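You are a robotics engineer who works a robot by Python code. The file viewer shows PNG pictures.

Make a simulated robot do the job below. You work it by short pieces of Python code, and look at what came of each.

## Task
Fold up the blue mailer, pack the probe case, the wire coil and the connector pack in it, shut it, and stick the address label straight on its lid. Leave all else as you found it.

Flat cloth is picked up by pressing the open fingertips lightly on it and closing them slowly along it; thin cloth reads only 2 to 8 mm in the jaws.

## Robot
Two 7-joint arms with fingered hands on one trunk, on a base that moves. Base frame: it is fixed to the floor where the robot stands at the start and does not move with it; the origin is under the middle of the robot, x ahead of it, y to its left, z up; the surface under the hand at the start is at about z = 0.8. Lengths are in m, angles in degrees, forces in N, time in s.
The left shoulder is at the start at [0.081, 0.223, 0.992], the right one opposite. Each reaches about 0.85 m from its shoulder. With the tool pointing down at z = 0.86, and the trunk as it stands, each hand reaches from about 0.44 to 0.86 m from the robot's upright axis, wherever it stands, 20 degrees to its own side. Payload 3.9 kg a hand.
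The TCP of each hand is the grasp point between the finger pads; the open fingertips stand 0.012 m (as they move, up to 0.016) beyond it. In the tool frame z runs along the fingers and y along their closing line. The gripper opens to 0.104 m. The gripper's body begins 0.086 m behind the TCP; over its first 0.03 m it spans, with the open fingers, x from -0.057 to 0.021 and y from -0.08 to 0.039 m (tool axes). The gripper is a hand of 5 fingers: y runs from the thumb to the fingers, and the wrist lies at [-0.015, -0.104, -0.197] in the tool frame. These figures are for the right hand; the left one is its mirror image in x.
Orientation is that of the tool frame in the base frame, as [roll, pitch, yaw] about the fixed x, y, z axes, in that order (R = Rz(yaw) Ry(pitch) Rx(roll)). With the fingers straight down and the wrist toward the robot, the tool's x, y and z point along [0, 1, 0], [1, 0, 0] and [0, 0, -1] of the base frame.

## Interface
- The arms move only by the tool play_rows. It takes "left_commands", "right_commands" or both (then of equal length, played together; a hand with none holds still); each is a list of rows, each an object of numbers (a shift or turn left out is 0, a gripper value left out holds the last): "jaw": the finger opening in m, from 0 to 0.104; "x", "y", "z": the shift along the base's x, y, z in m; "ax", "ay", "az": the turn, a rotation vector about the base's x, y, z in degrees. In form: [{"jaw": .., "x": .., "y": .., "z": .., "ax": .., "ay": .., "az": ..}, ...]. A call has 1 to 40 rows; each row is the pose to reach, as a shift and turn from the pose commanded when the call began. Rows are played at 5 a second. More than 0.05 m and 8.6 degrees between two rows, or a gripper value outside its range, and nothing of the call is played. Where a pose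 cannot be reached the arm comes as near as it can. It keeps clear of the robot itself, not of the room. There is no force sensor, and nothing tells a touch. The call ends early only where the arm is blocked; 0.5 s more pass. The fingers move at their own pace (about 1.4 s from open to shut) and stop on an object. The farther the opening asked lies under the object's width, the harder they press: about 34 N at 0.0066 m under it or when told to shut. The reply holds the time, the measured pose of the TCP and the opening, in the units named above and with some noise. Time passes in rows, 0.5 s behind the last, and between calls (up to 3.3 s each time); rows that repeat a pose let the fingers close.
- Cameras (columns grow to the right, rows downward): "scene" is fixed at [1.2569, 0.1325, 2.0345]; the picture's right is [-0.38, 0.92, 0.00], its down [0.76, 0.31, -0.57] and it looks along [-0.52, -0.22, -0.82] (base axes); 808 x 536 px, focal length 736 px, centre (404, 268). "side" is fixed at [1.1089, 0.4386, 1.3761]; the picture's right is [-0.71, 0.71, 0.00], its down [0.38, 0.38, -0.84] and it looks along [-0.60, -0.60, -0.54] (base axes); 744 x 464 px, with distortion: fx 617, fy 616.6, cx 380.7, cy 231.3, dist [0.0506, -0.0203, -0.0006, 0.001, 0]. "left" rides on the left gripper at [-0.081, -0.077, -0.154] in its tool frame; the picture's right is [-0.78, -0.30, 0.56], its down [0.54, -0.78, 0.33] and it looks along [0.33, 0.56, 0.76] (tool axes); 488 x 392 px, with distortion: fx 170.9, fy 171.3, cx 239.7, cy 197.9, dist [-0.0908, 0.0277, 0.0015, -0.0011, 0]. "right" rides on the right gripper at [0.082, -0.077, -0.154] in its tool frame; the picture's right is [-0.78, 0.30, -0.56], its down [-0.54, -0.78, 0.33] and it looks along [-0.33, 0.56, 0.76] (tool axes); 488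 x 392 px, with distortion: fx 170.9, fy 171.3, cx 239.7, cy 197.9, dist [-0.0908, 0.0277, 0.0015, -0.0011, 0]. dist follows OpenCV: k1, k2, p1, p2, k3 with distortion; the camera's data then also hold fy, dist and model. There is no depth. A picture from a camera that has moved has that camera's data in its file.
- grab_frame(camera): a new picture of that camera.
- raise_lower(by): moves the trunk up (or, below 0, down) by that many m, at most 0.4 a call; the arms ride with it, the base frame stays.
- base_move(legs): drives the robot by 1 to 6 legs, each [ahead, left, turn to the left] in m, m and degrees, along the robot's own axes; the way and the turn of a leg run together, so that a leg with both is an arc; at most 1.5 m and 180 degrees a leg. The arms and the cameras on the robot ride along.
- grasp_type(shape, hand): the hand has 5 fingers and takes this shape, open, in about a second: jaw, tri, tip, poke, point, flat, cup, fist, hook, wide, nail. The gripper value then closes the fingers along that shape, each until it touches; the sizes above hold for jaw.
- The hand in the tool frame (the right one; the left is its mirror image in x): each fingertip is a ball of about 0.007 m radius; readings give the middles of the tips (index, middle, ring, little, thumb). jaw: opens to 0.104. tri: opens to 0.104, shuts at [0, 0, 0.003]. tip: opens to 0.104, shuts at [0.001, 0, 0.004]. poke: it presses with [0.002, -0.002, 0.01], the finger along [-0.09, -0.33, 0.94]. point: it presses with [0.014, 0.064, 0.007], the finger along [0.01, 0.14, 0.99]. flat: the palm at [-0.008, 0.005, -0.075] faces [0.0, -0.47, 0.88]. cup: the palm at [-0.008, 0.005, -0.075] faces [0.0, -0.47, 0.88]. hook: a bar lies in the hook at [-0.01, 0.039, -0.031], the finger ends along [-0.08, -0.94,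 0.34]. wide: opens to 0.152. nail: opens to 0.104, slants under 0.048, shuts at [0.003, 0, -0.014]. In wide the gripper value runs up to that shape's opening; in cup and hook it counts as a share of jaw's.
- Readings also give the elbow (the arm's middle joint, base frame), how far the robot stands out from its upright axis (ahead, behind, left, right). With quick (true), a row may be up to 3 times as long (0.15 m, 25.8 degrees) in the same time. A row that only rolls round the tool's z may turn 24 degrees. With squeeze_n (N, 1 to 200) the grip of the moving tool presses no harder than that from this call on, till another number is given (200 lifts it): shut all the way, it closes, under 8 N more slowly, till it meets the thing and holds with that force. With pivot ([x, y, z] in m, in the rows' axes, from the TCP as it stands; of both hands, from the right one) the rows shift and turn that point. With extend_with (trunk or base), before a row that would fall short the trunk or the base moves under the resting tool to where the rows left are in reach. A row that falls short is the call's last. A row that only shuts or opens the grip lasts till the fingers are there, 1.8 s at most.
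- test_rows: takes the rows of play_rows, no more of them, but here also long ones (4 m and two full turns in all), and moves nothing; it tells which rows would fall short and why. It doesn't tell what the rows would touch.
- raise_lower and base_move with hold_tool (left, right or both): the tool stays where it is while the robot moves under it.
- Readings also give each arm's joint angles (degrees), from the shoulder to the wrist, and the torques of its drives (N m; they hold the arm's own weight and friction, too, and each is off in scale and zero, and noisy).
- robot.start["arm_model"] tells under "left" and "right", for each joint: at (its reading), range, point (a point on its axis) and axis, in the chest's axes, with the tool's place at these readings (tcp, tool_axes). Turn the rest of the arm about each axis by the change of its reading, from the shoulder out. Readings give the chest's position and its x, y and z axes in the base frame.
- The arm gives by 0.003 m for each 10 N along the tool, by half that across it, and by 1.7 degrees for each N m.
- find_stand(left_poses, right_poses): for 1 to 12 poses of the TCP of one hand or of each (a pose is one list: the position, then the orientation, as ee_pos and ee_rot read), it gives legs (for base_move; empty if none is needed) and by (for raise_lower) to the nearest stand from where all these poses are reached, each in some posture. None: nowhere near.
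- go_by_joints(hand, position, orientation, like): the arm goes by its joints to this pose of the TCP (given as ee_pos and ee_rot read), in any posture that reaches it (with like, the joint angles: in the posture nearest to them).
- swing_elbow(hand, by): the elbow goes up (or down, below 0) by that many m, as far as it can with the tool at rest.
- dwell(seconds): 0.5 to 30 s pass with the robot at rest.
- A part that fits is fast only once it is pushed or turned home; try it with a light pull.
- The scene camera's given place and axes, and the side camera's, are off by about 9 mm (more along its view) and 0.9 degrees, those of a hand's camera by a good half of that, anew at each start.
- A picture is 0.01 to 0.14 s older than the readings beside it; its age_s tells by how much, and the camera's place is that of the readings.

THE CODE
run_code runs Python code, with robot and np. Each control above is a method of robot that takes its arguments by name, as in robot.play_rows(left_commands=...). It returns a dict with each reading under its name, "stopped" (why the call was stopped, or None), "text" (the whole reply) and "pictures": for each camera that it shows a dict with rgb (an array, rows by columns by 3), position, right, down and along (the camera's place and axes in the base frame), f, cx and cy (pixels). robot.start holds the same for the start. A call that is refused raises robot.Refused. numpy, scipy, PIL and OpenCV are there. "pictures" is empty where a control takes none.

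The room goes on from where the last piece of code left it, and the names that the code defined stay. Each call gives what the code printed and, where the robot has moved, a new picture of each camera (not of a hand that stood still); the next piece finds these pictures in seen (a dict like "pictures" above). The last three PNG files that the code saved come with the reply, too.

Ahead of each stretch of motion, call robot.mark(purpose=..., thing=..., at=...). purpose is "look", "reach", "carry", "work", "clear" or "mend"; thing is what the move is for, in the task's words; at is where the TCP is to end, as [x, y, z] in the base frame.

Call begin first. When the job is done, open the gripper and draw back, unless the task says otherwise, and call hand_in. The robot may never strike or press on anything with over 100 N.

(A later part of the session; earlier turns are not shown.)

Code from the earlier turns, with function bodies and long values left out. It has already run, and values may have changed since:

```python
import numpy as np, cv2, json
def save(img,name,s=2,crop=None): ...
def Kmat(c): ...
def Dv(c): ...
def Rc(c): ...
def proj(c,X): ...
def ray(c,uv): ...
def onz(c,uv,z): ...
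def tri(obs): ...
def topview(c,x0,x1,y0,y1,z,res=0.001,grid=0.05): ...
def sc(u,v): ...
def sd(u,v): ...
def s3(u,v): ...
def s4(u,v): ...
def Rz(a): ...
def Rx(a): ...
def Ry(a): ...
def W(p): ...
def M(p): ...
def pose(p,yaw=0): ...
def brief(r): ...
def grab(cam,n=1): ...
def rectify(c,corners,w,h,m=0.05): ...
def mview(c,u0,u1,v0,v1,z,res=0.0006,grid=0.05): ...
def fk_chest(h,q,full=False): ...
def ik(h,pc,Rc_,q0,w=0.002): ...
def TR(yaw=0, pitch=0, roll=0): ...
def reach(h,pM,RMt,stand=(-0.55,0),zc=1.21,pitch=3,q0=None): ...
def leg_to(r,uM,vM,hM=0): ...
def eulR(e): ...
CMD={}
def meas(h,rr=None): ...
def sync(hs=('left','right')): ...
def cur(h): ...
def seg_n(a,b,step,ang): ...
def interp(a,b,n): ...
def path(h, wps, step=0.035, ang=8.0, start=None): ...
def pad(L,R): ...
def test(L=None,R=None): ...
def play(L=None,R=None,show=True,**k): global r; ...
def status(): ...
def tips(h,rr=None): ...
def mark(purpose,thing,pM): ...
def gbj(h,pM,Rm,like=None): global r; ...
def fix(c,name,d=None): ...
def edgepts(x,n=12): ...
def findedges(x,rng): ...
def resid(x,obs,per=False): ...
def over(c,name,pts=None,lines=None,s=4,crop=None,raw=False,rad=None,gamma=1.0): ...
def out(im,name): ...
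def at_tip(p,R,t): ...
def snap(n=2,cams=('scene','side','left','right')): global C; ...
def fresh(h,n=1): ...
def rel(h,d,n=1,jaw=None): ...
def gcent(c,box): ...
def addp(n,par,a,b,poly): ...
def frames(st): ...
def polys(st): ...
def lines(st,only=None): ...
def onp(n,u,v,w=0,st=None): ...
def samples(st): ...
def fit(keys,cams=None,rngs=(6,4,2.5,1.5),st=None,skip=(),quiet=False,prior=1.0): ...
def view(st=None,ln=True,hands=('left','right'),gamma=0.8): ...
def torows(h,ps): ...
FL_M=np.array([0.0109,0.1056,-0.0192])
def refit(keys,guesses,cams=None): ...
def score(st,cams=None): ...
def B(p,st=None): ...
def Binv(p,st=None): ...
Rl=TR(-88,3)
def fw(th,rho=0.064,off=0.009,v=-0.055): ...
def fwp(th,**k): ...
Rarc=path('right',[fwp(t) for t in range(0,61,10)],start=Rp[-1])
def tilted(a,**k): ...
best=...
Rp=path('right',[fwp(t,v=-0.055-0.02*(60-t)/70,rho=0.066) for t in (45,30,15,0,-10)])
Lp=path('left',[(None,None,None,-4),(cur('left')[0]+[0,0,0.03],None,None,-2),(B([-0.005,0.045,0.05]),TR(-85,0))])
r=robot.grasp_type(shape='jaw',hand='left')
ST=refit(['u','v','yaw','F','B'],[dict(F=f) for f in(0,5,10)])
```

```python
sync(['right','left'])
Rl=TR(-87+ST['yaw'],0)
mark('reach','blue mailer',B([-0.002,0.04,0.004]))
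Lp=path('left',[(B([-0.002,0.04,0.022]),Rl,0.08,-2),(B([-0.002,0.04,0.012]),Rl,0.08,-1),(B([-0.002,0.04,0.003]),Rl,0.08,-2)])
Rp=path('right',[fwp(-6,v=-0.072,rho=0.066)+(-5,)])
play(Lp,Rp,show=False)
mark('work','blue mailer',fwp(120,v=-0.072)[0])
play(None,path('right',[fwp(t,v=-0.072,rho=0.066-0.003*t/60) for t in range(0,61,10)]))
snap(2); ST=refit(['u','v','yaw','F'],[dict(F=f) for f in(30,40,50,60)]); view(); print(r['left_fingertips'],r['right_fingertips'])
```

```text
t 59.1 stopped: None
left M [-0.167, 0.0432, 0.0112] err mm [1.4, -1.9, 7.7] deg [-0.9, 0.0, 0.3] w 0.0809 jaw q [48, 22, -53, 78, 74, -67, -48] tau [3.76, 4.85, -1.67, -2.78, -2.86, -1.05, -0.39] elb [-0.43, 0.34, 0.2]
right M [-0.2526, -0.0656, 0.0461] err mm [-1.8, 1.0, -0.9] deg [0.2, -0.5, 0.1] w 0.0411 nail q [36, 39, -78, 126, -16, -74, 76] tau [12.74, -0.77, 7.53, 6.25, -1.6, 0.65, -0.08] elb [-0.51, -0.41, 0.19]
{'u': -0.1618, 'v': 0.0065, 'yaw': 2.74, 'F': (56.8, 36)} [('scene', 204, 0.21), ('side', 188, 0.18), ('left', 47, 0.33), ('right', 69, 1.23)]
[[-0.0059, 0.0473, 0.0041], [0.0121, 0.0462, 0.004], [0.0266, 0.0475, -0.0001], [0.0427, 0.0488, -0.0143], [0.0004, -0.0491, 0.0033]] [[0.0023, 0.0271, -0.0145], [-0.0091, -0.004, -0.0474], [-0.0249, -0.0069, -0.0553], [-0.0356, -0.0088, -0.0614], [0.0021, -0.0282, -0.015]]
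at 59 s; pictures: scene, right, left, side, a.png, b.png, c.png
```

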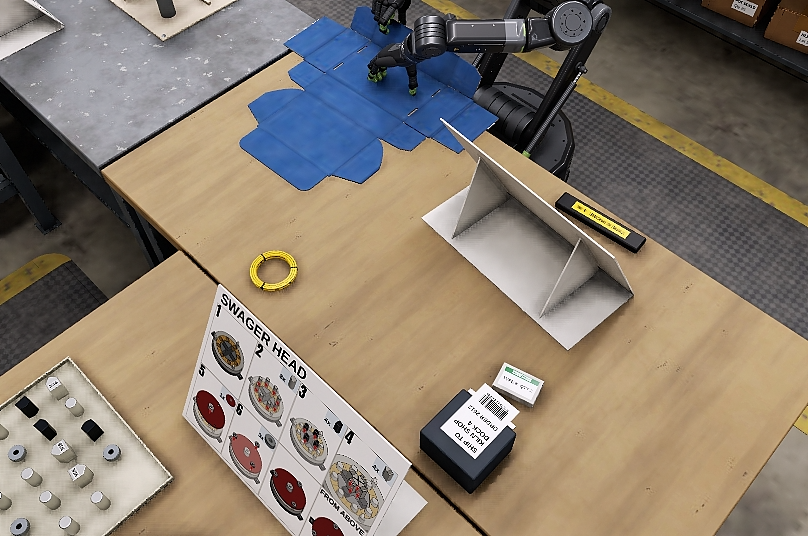

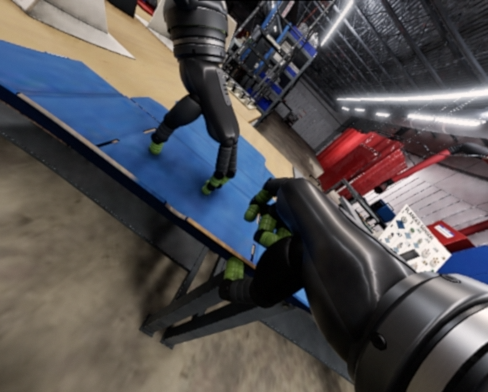

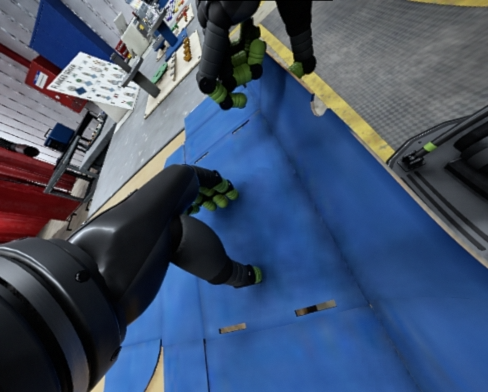

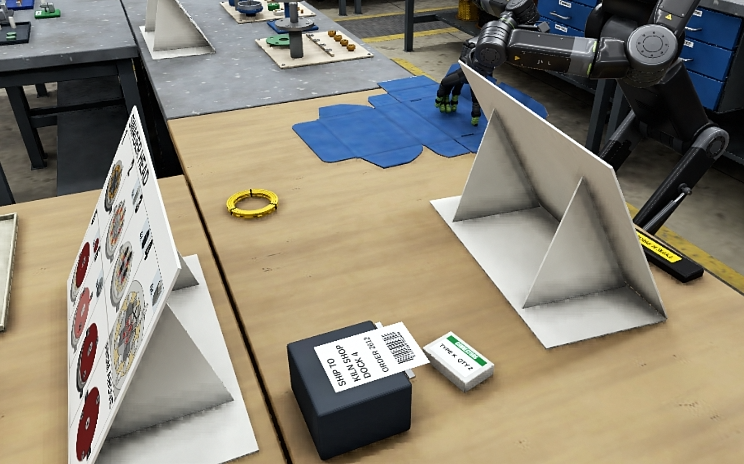

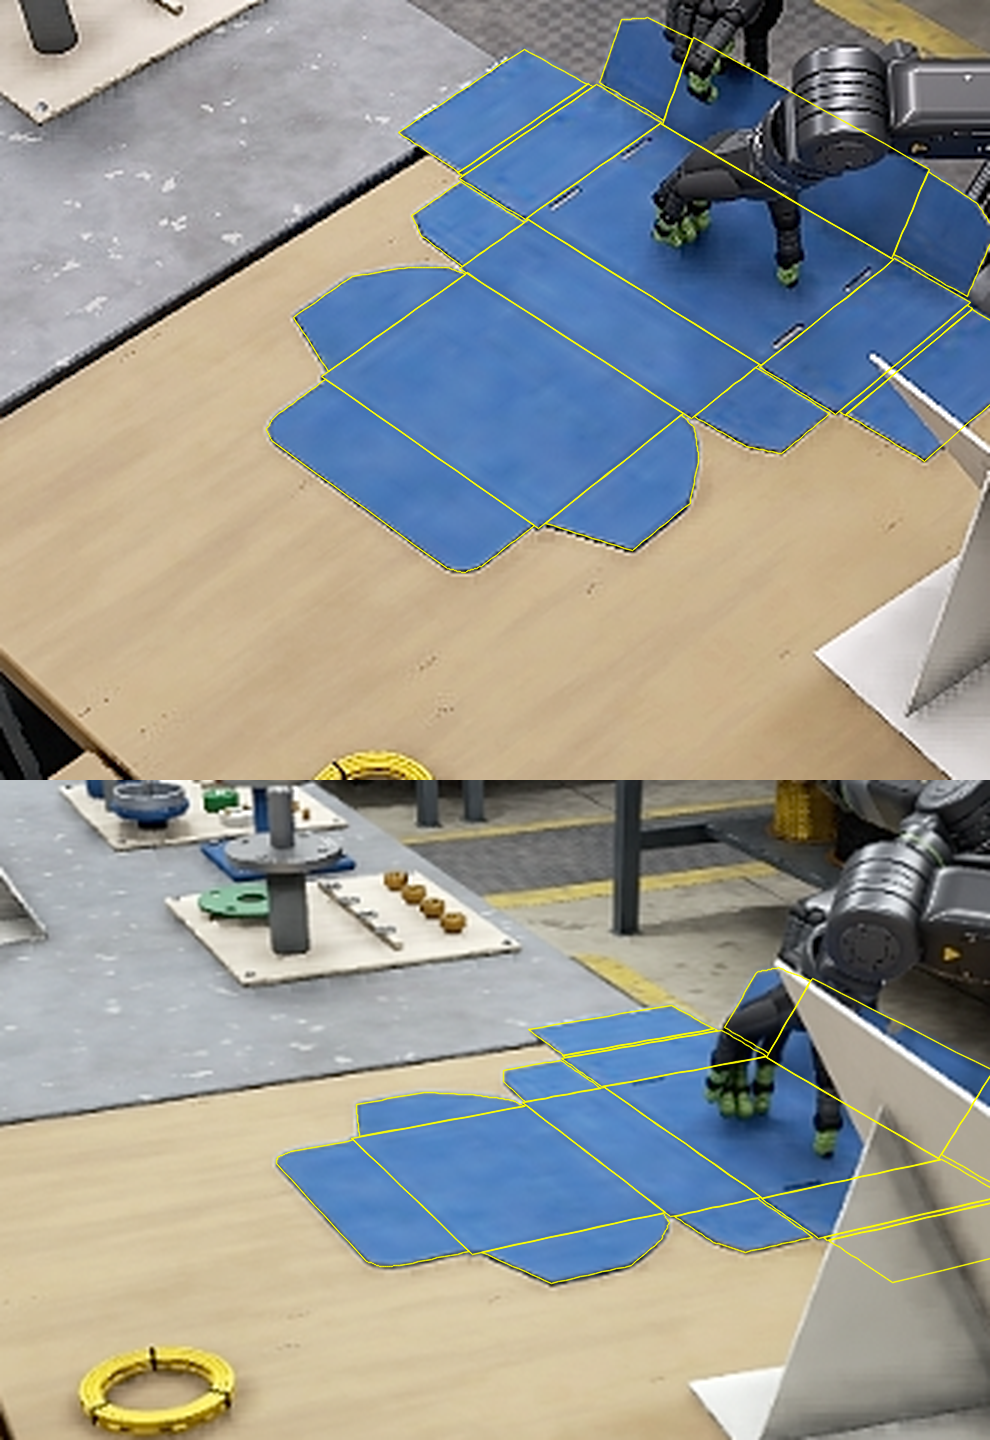

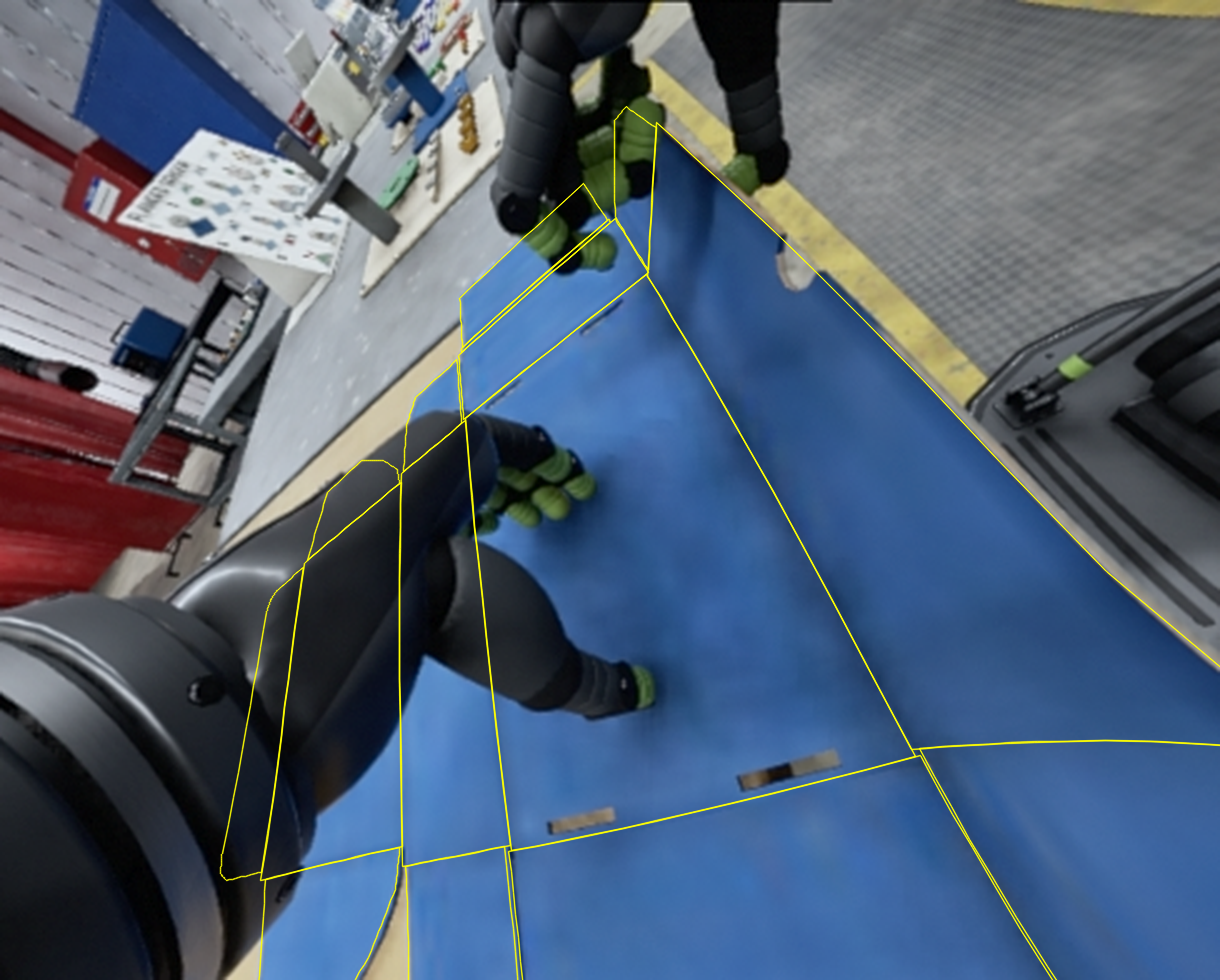

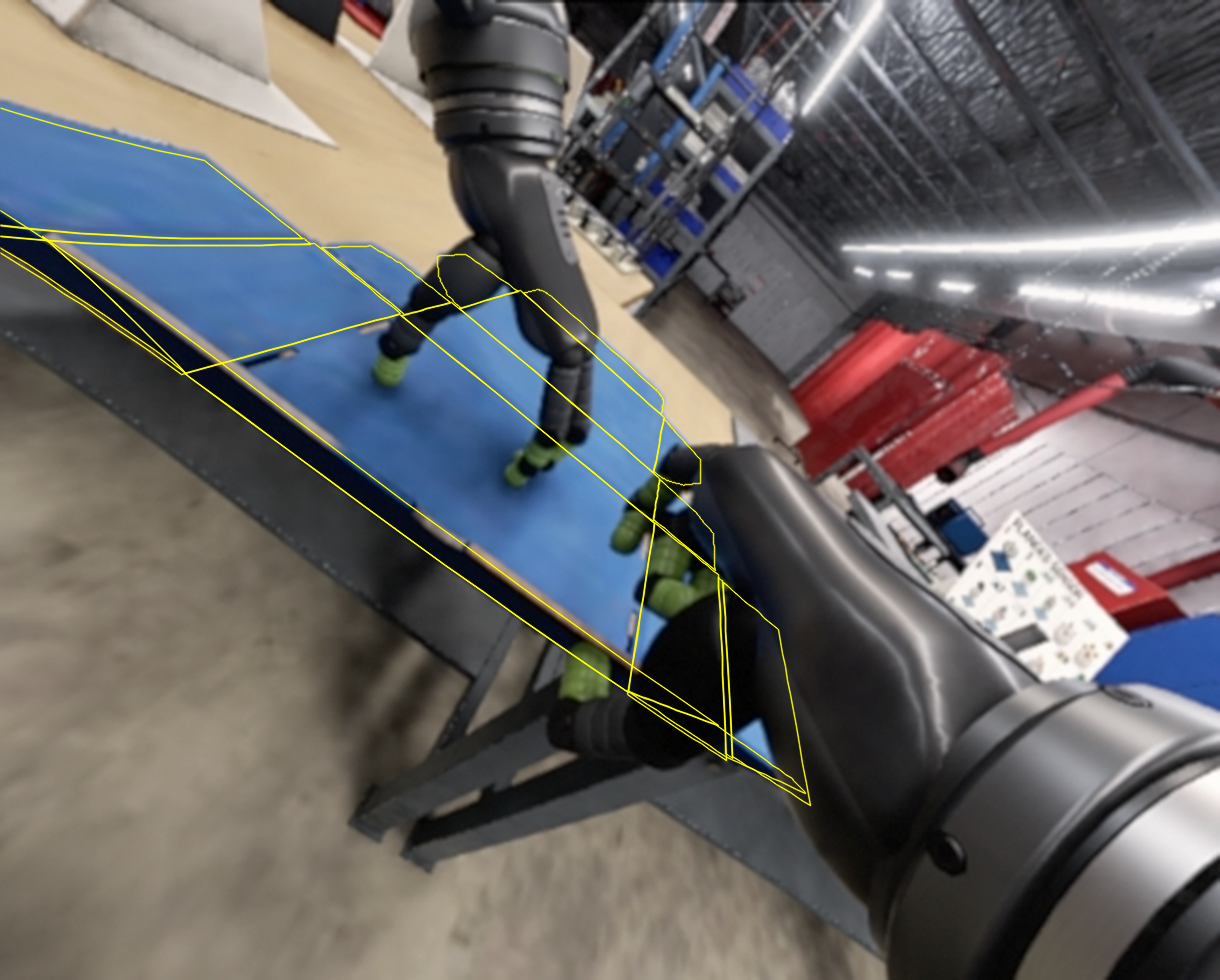

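```python
play(None,path('right',[fwp(t,v=-0.072,rho=0.063) for t in (70,80,90,100,110,120)]))
snap(1); ST=refit(['u','v','yaw','F'],[dict(F=f) for f in(100,110,120)]); Fmax=ST['F']
play(None,path('right',[fwp(t,v=-0.072,rho=0.063) for t in (105,90,75)]))
snap(2); ST=refit(['u','v','yaw','F','EFl','EFr'],[dict(F=f) for f in(70,80,90,100,110)],cams=('scene','side','left','right')); view()
```

```text
t 60.8 stopped: None
left M [-0.1641, 0.0437, 0.0109] err mm [4.3, -1.4, 7.4] deg [-0.9, -0.1, 0.5] w 0.0807 jaw q [48, 22, -53, 78, 74, -67, -48] tau [3.48, 3.36, -2.83, -1.99, -2.53, -1.3, -0.25] elb [-0.43, 0.34, 0.21]
right M [-0.1879, -0.0658, 0.0532] err mm [-2.5, 0.6, 2.2] deg [-0.1, -0.4, 0.2] w 0.0412 nail q [46, 32, -73, 115, 4, -78, 71] tau [14.76, -0.41, 7.08, 3.97, -1.18, 0.56, -0.07] elb [-0.46, -0.38, 0.21]
{'u': -0.1629, 'v': 0.0063, 'yaw': 2.83, 'F': (118.0, 52)} [('scene', 196, 0.24), ('side', 164, 0.3), ('left', 95, 0.45), ('right', 126, 0.74)]
t 62.0 stopped: None
left M [-0.1644, 0.043, 0.0105] err mm [4.0, -2.1, 7.0] deg [-0.7, 0.0, 0.3] w 0.0787 jaw q [48, 22, -53, 78, 74, -67, -48] tau [3.83, 3.81, -1.79, -1.44, -2.15, -1.15, -0.06] elb [-0.43, 0.34, 0.2]
right M [-0.2358, -0.0658, 0.0524] err mm [-1.2, 1.1, -1.2] deg [-0.1, -0.3, 0.1] w 0.0408 nail q [40, 37, -76, 124, -8, -77, 74] tau [10.64, -0.14, 5.27, 5.28, -0.51, 0.3, -0.18] elb [-0.49, -0.4, 0.2]
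{'u': -0.1618, 'v': 0.0065, 'yaw': 2.75, 'F': (77.9, 46), 'EFl': (0.3, 15), 'EFr': (-0.6, 18)} [('scene', 212, 0.21), ('side', 192, 0.18), ('left', 53, 0.2), ('right', 77, 0.11)]
at 62 s; pictures: scene, right, side, a.png, b.png, c.png
```

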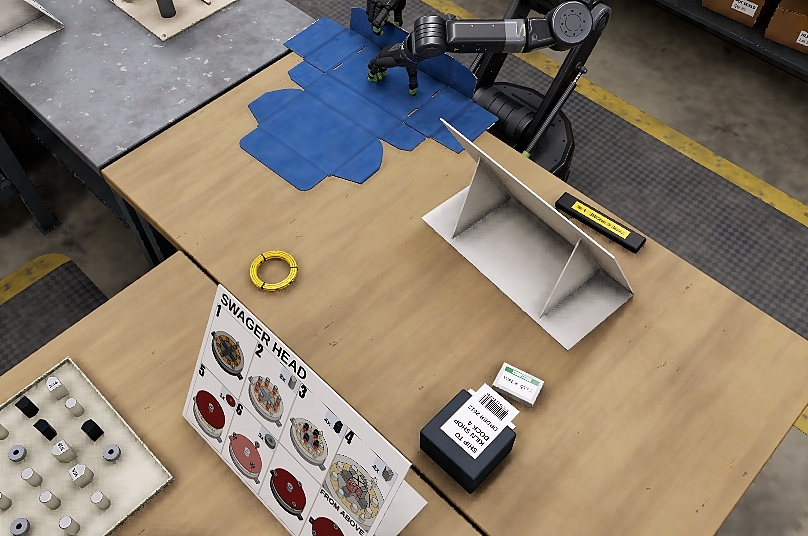

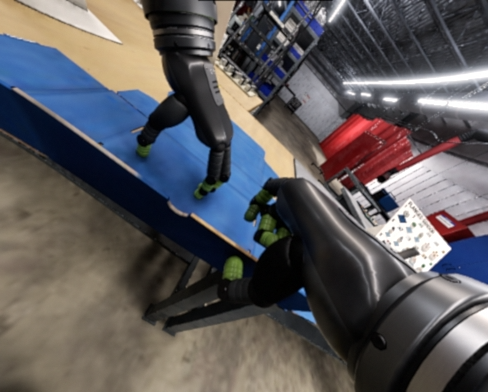

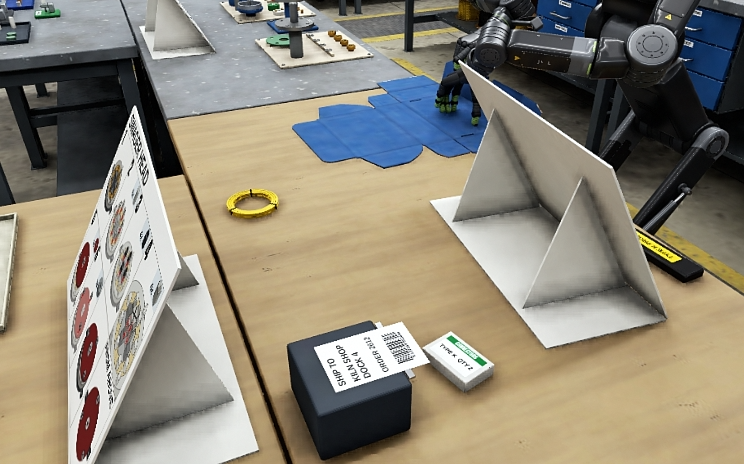

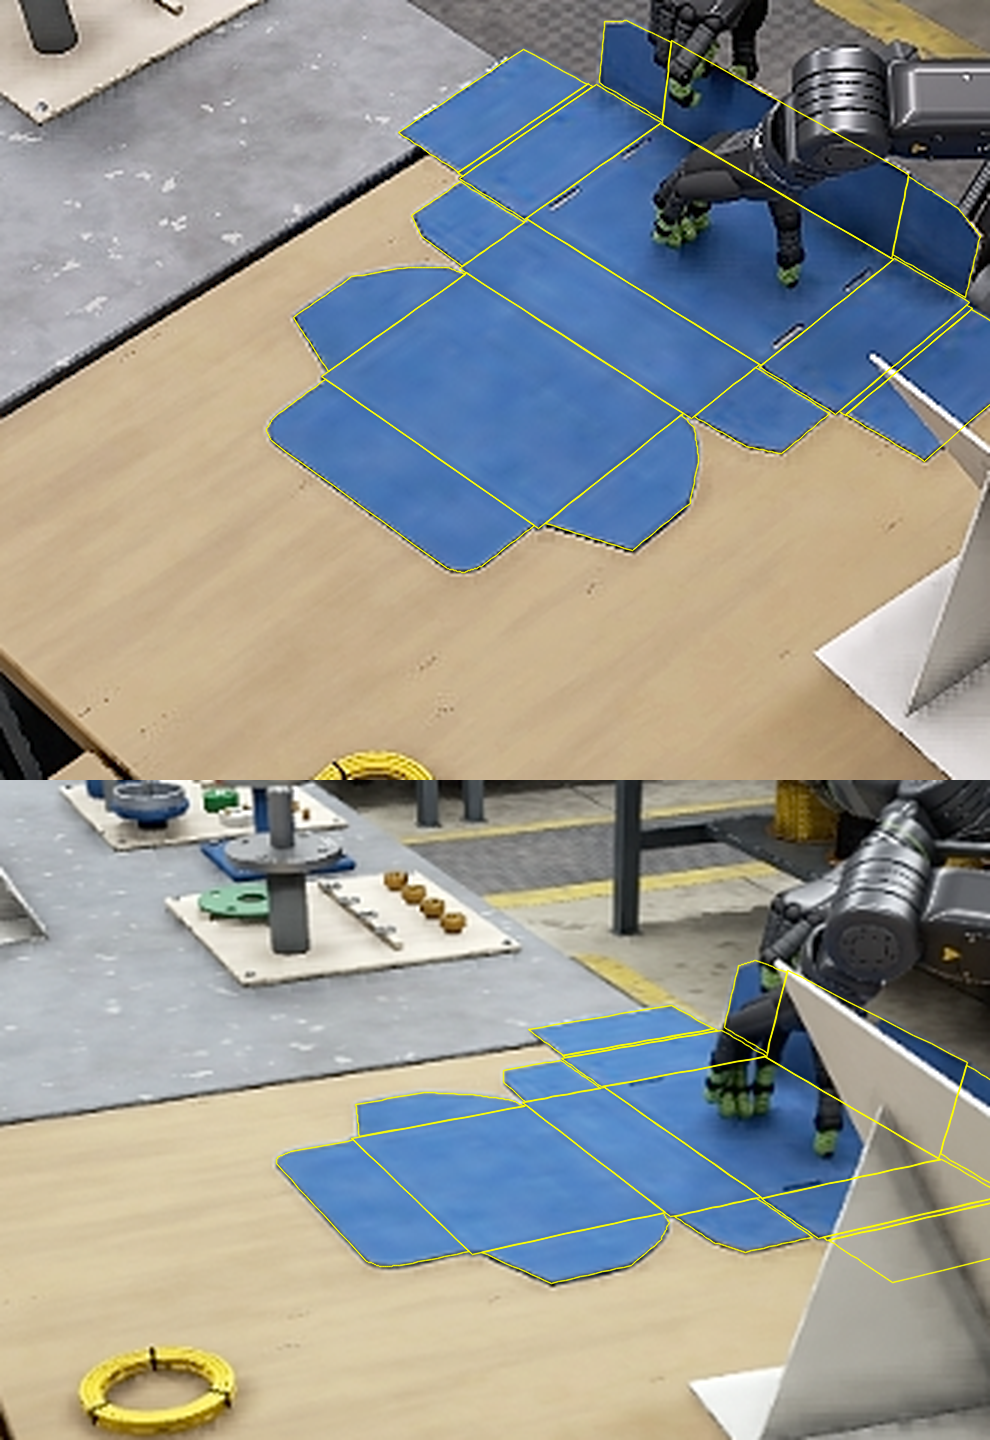

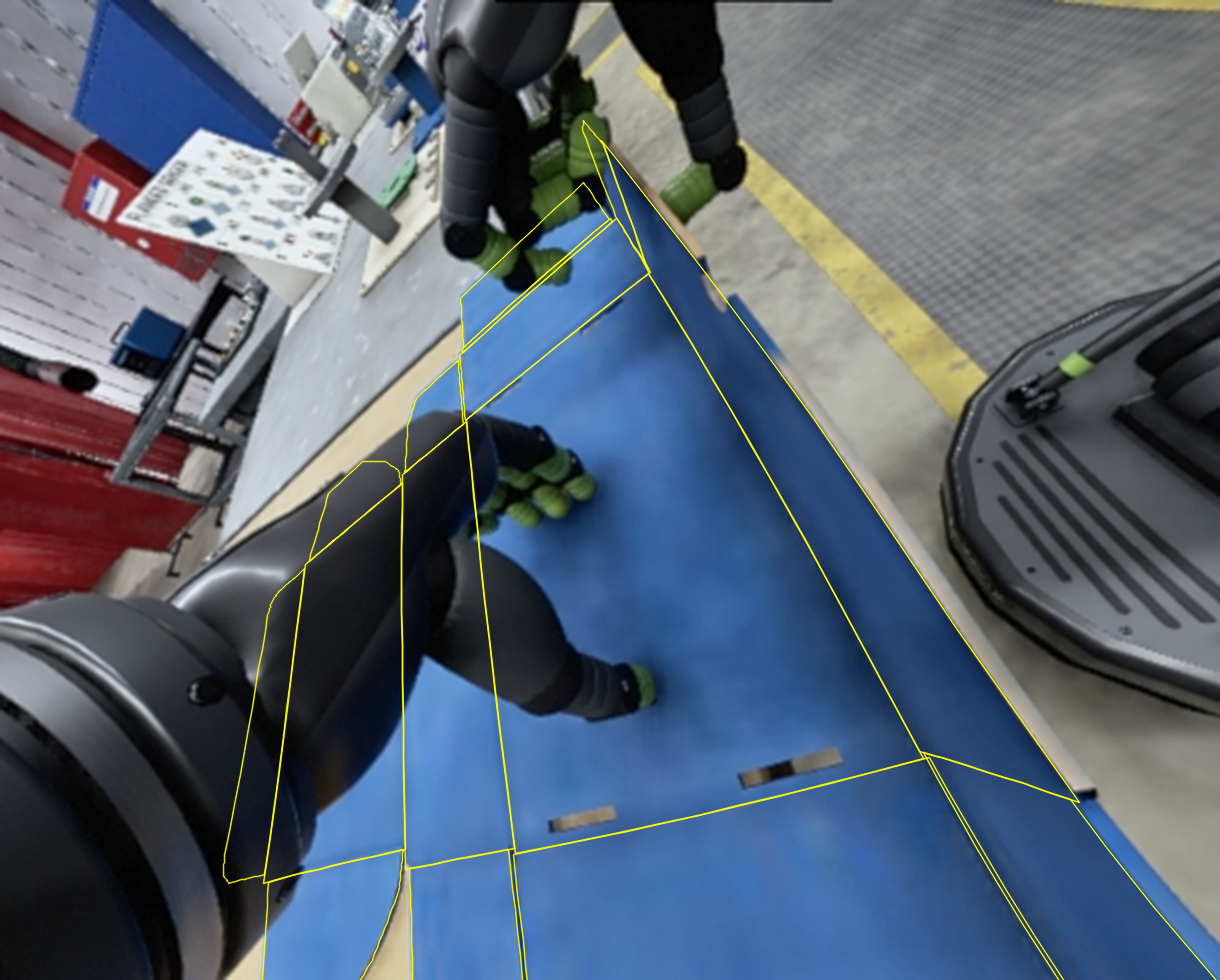

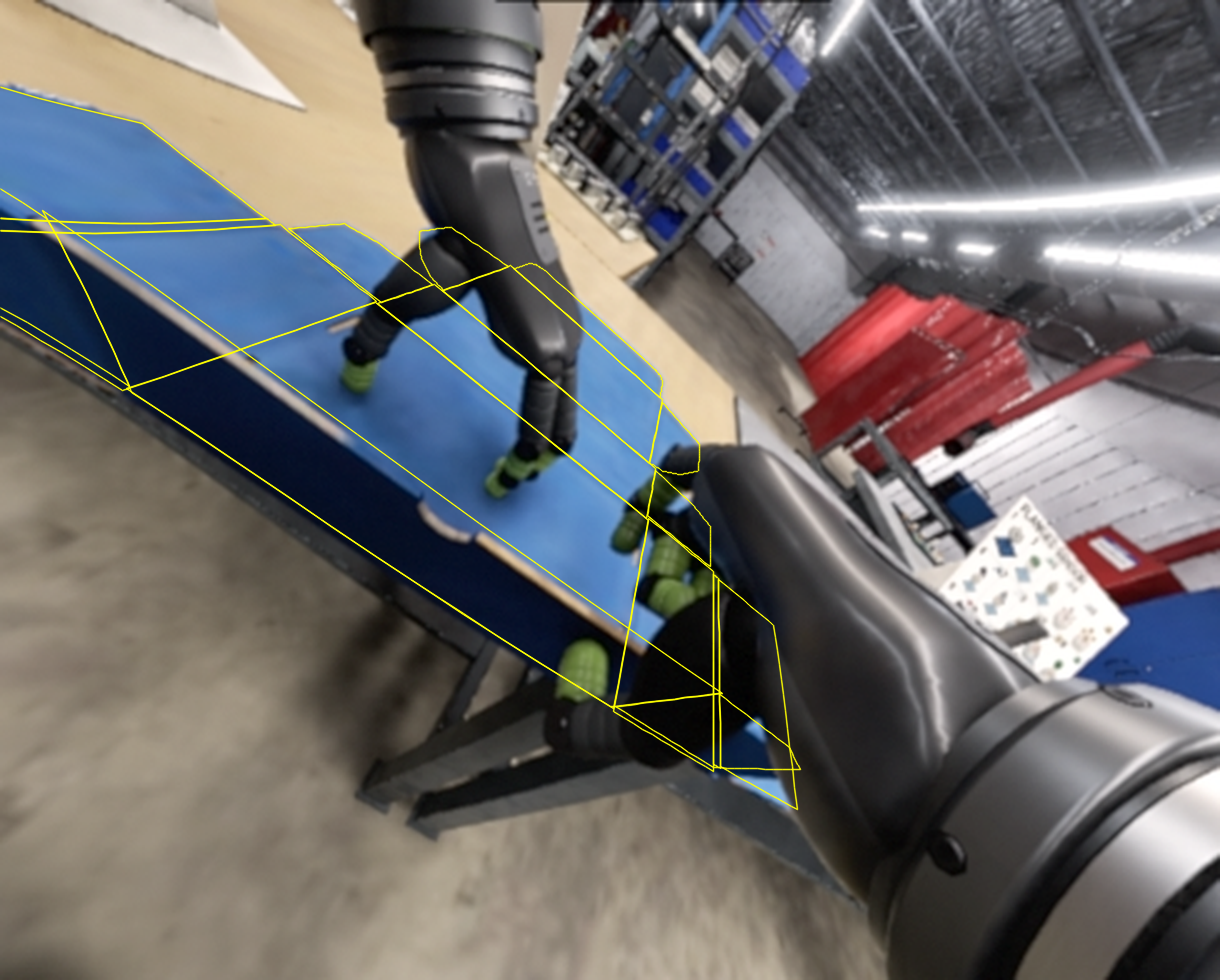

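```python
play(None,path('right',[fwp(t,v=-0.072,rho=0.063) for t in (66,58)]))
snap(2); ST=refit(['u','v','yaw','F'],[dict(F=f) for f in(55,62,70,78)],cams=('scene','side','left','right')); print(Binv(tips('right')[4]))
out(over(C['left'],'left',lines=lines(ST,['F']),s=5,crop=(220,0,420,200),gamma=0.7),'a.png')
```

```text
t 62.9 stopped: None
left M [-0.1641, 0.0435, 0.0109] err mm [4.3, -1.7, 7.4] deg [-0.7, 0.0, 0.4] w 0.0808 jaw q [48, 23, -53, 78, 74, -67, -48] tau [3.73, 3.59, -1.94, -1.43, -2.07, -1.22, -0.27] elb [-0.43, 0.34, 0.2]
right M [-0.2495, -0.0648, 0.0442] err mm [-0.0, 0.9, -1.6] deg [0.2, -0.3, 0.1] w 0.0406 nail q [36, 39, -78, 126, -16, -73, 76] tau [9.15, 0.22, 4.87, 5.5, -0.63, 0.35, -0.06] elb [-0.51, -0.41, 0.19]
{'u': -0.1615, 'v': 0.0067, 'yaw': 2.69, 'F': (72.9, 26)} [('scene', 204, 0.19), ('side', 182, 0.16), ('left', 44, 0.18), ('right', 73, 0.68)]
[-0.12275086 -0.07090455  0.04726971]
at 63 s; pictures: scene, right, side, a.png
```

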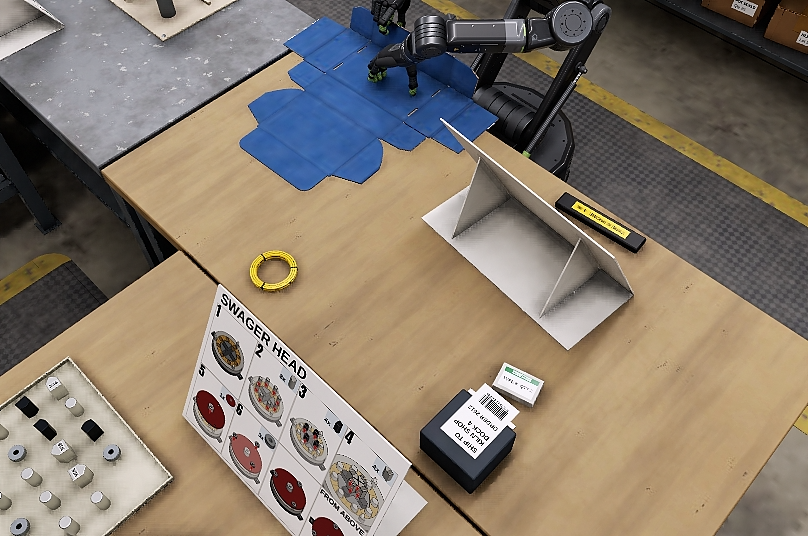

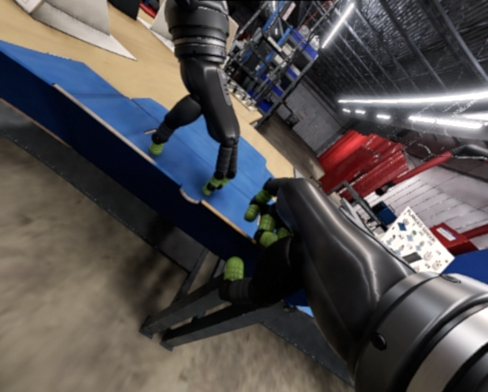

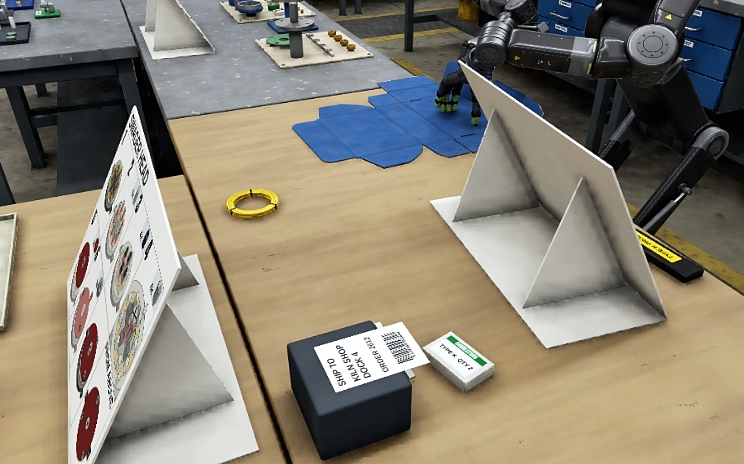

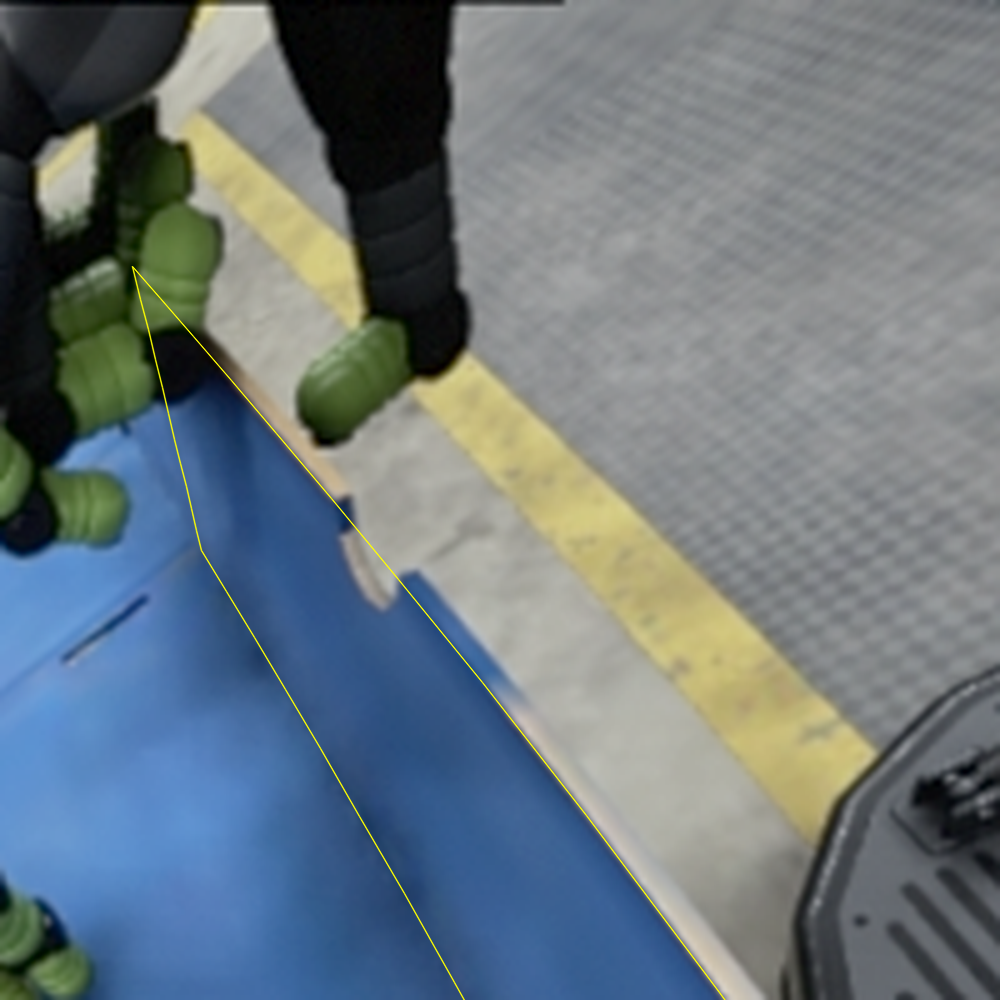

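```python
play(None,path('right',[fwp(t,v=-0.072,rho=0.062) for t in (75,92,108,122,134,144)]))
snap(1); ST=refit(['u','v','yaw','F'],[dict(F=f) for f in(130,137,144)]); print(Binv(tips('right')[4]))
play(None,path('right',[fwp(t,v=-0.072,rho=0.062) for t in (128,110,92,76)]))
snap(2); ST=refit(['u','v','yaw','F'],[dict(F=f) for f in(80,90,100)],cams=('scene','side','left','right')); print(Binv(tips('right')[4]))
out(over(C['left'],'left',lines=lines(ST,['F','EFl']),s=3,gamma=0.7),'a.png')
```

```text
t 64.6 stopped: None
left M [-0.1639, 0.0444, 0.0109] err mm [4.5, -0.7, 7.4] deg [-0.8, -0.4, 0.5] w 0.0777 jaw q [48, 22, -53, 78, 74, -67, -48] tau [3.36, 2.09, -2.25, 0.02, -0.75, -1.66, -0.09] elb [-0.43, 0.34, 0.2]
right M [-0.1681, -0.0635, 0.0389] err mm [-4.1, 1.7, 3.3] deg [-0.0, 0.3, 0.2] w 0.0408 nail q [46, 31, -72, 109, 5, -74, 70] tau [15.31, 0.38, 6.72, 1.66, -1.43, 0.59, -0.16] elb [-0.46, -0.37, 0.21]
{'u': -0.1608, 'v': 0.0068, 'yaw': 3.69, 'F': (152.4, 64)} [('scene', 207, 0.27), ('side', 166, 0.28), ('left', 94, 0.16), ('right', 128, 0.34)]
[-0.04382255 -0.06843601  0.04628218]
t 66.1 stopped: None
left M [-0.1626, 0.044, 0.0126] err mm [5.8, -1.2, 9.1] deg [-0.9, -0.4, 0.8] w 0.0822 jaw q [48, 23, -53, 78, 74, -67, -48] tau [3.09, 2.35, -2.84, -0.77, -1.29, -1.89, -0.22] elb [-0.43, 0.34, 0.2]
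right M [-0.2316, -0.0657, 0.0532] err mm [-1.6, 2.1, 0.3] deg [0.1, 0.0, 0.2] w 0.0402 nail q [40, 37, -76, 124, -6, -77, 73] tau [10.99, -0.01, 5.0, 4.9, -0.48, 0.39, -0.16] elb [-0.49, -0.4, 0.2]
{'u': -0.1605, 'v': 0.0069, 'yaw': 3.78, 'F': (91.7, 46)} [('scene', 212, 0.26), ('side', 187, 0.25), ('left', 105, 0.33), ('right', 81, 0.65)]
[-0.1072249  -0.06873161  0.05872025]
at 66 s; pictures: scene, right, side, a.png
```

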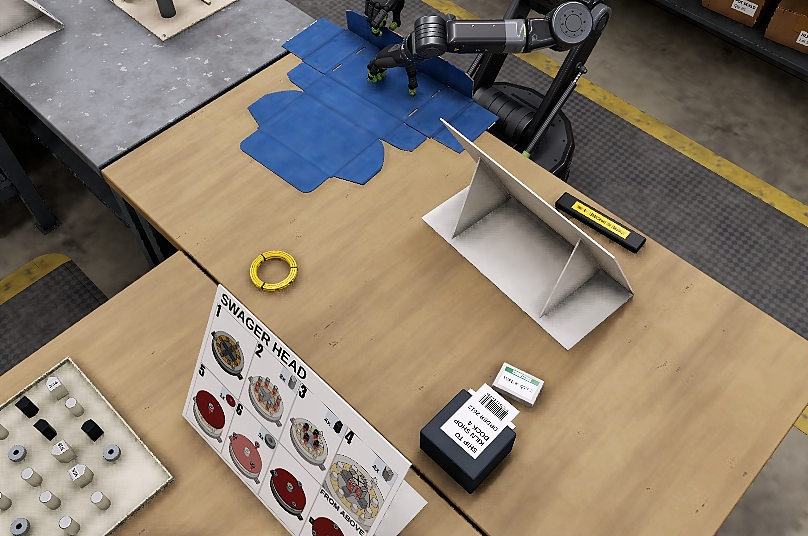

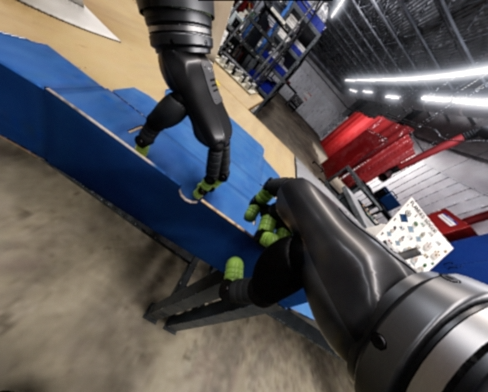

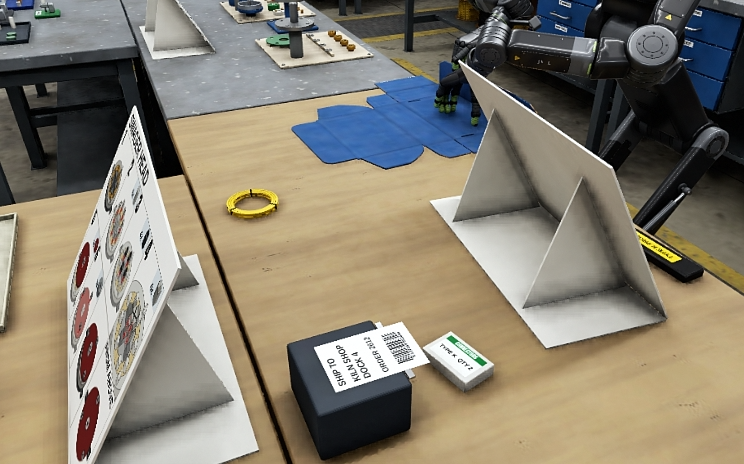

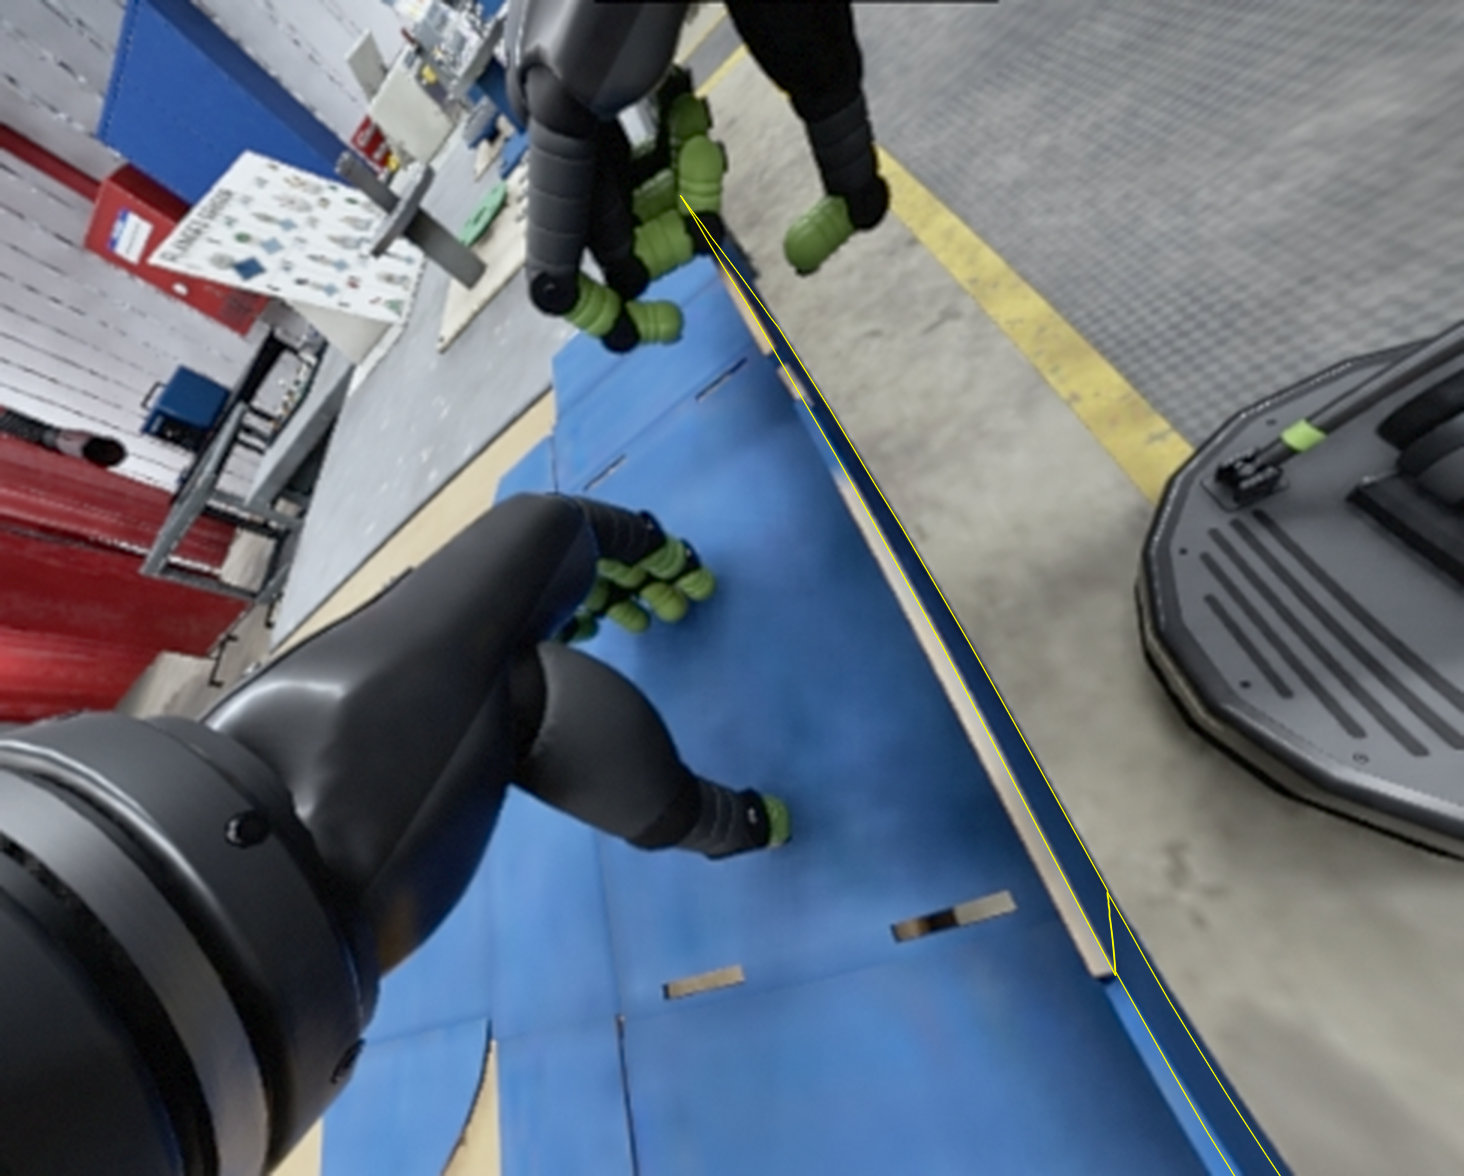

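```python
ST['F']=93.
def TB(yaw=0,pitch=0,roll=0): return Rz(ST['yaw'])@TR(yaw,pitch,roll)
FR_M=np.array([-0.0109,0.1056,-0.0192]); FR_I=np.array([0.0108,0.0935,-0.0215])
Rw=TB(72,12)
tgt=at_tip(B([0.25-0.15,-0.235,0.07]),Rw,FR_M)
mark('reach','blue mailer',tgt+[0.15,0,0])
Rp=path('right',[(cur('right')[0]+[0.005,0,0.042],None,0.06,-2),(B([-0.04,-0.2,0.11]),TB(35,12),0.104),(tgt,Rw,0.104)])
Rl=TB(-90,0,0)
Lp=path('left',[(cur('left')[0]+[0,0,0.02],None,None,-3),(B([-0.05,0.05,0.024]),Rl,0.07,-3)])
test(Lp,Rp)
play(Lp,Rp)
r=robot.grasp_type(shape='flat',hand='right'); CMD['right'][2]=np.nan
r=robot.base_move(legs=[[0.15,0,0]],hold_tool='left'); print(r['stopped'],M([*r['robot x, y, heading'][:2],0]),r['robot x, y, heading']); sync(['right']); status(); print(r['right_fingertips'])
snap(2); ST=fit(['u','v','yaw','F']); view()
```

```text
right hand would fall short: row 12 (row 12: the arm is stretched; short by 0.011 m and 2.0 degrees; the last pose is in reach with the trunk moved by -0.15 m; with extend_with the robot looks for a place from which the rows are in reach)
left fingertips at the last pose, as now bent (base frame): [[-0.086, -0.451, 0.823], [-0.069, -0.456, 0.823], [-0.054, -0.462, 0.827], [-0.04, -0.468, 0.842], [-0.052, -0.362, 0.823]]
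right fingertips at the last pose, as now bent (base frame): [[-0.063, -0.776, 0.852], [-0.076, -0.813, 0.879], [-0.066, -0.826, 0.885], [-0.058, -0.834, 0.892], [-0.095, -0.82, 0.842]]
t 69.6 stopped: None
left M [-0.2139, 0.0513, 0.023] err mm [-0.2, -2.2, -1.5] deg [-0.0, 0.2, -0.1] w 0.0698 jaw q [45, 29, -55, 93, 73, -68, -42] tau [11.35, 0.44, 5.2, 4.14, 0.51, 0.41, 0.02] elb [-0.45, 0.37, 0.2]
right M [-0.09, -0.3095, 0.0316] err mm [-9.8, 5.1, 1.8] deg [0.9, 0.5, -1.1] w 0.1037 nail q [62, 42, -67, 43, 125, -70, -92] tau [17.76, 3.59, 5.15, 2.88, 1.27, -0.03, -0.12] elb [-0.44, -0.43, 0.29]
None [-0.53911643  0.00418806 -0.803     ] [-0.3853, -0.3335, -21.4]
t 74.2 stopped: None
left M [-0.2149, 0.0508, 0.0243] err mm [-1.2, -2.7, -0.2] deg [-0.2, 0.1, -0.1] w 0.0698 jaw q [30, 40, -58, 124, 58, -66, -22] tau [7.41, 1.48, 4.2, 4.34, 0.44, 0.61, -0.04] elb [-0.38, 0.43, 0.18]
right M [0.0578, -0.3077, 0.0306] err mm [0.0, 0.0, 0.0] deg [0.0, 0.0, 0.0] w 0.0 flat q [62, 44, -66, 46, 125, -69, -91] tau [16.7, 3.7, 5.31, 2.94, 1.38, -0.06, -0.13] elb [-0.29, -0.43, 0.29]
[[0.0106, 0.0921, -0.02], [-0.0096, 0.1081, -0.0206], [-0.032, 0.0962, -0.0236], [-0.0554, 0.073, -0.0329], [0.0415, 0.0554, -0.0464]]
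{'u': -0.1597, 'v': 0.0077, 'yaw': 3.68, 'F': (93.5, 24)} [('scene', 230, 0.29), ('side', 194, 0.25), ('left', 43, 0.69), ('right', 146, 0.48)]
at 74 s; pictures: scene, right, left, side, a.png, b.png, c.png
```

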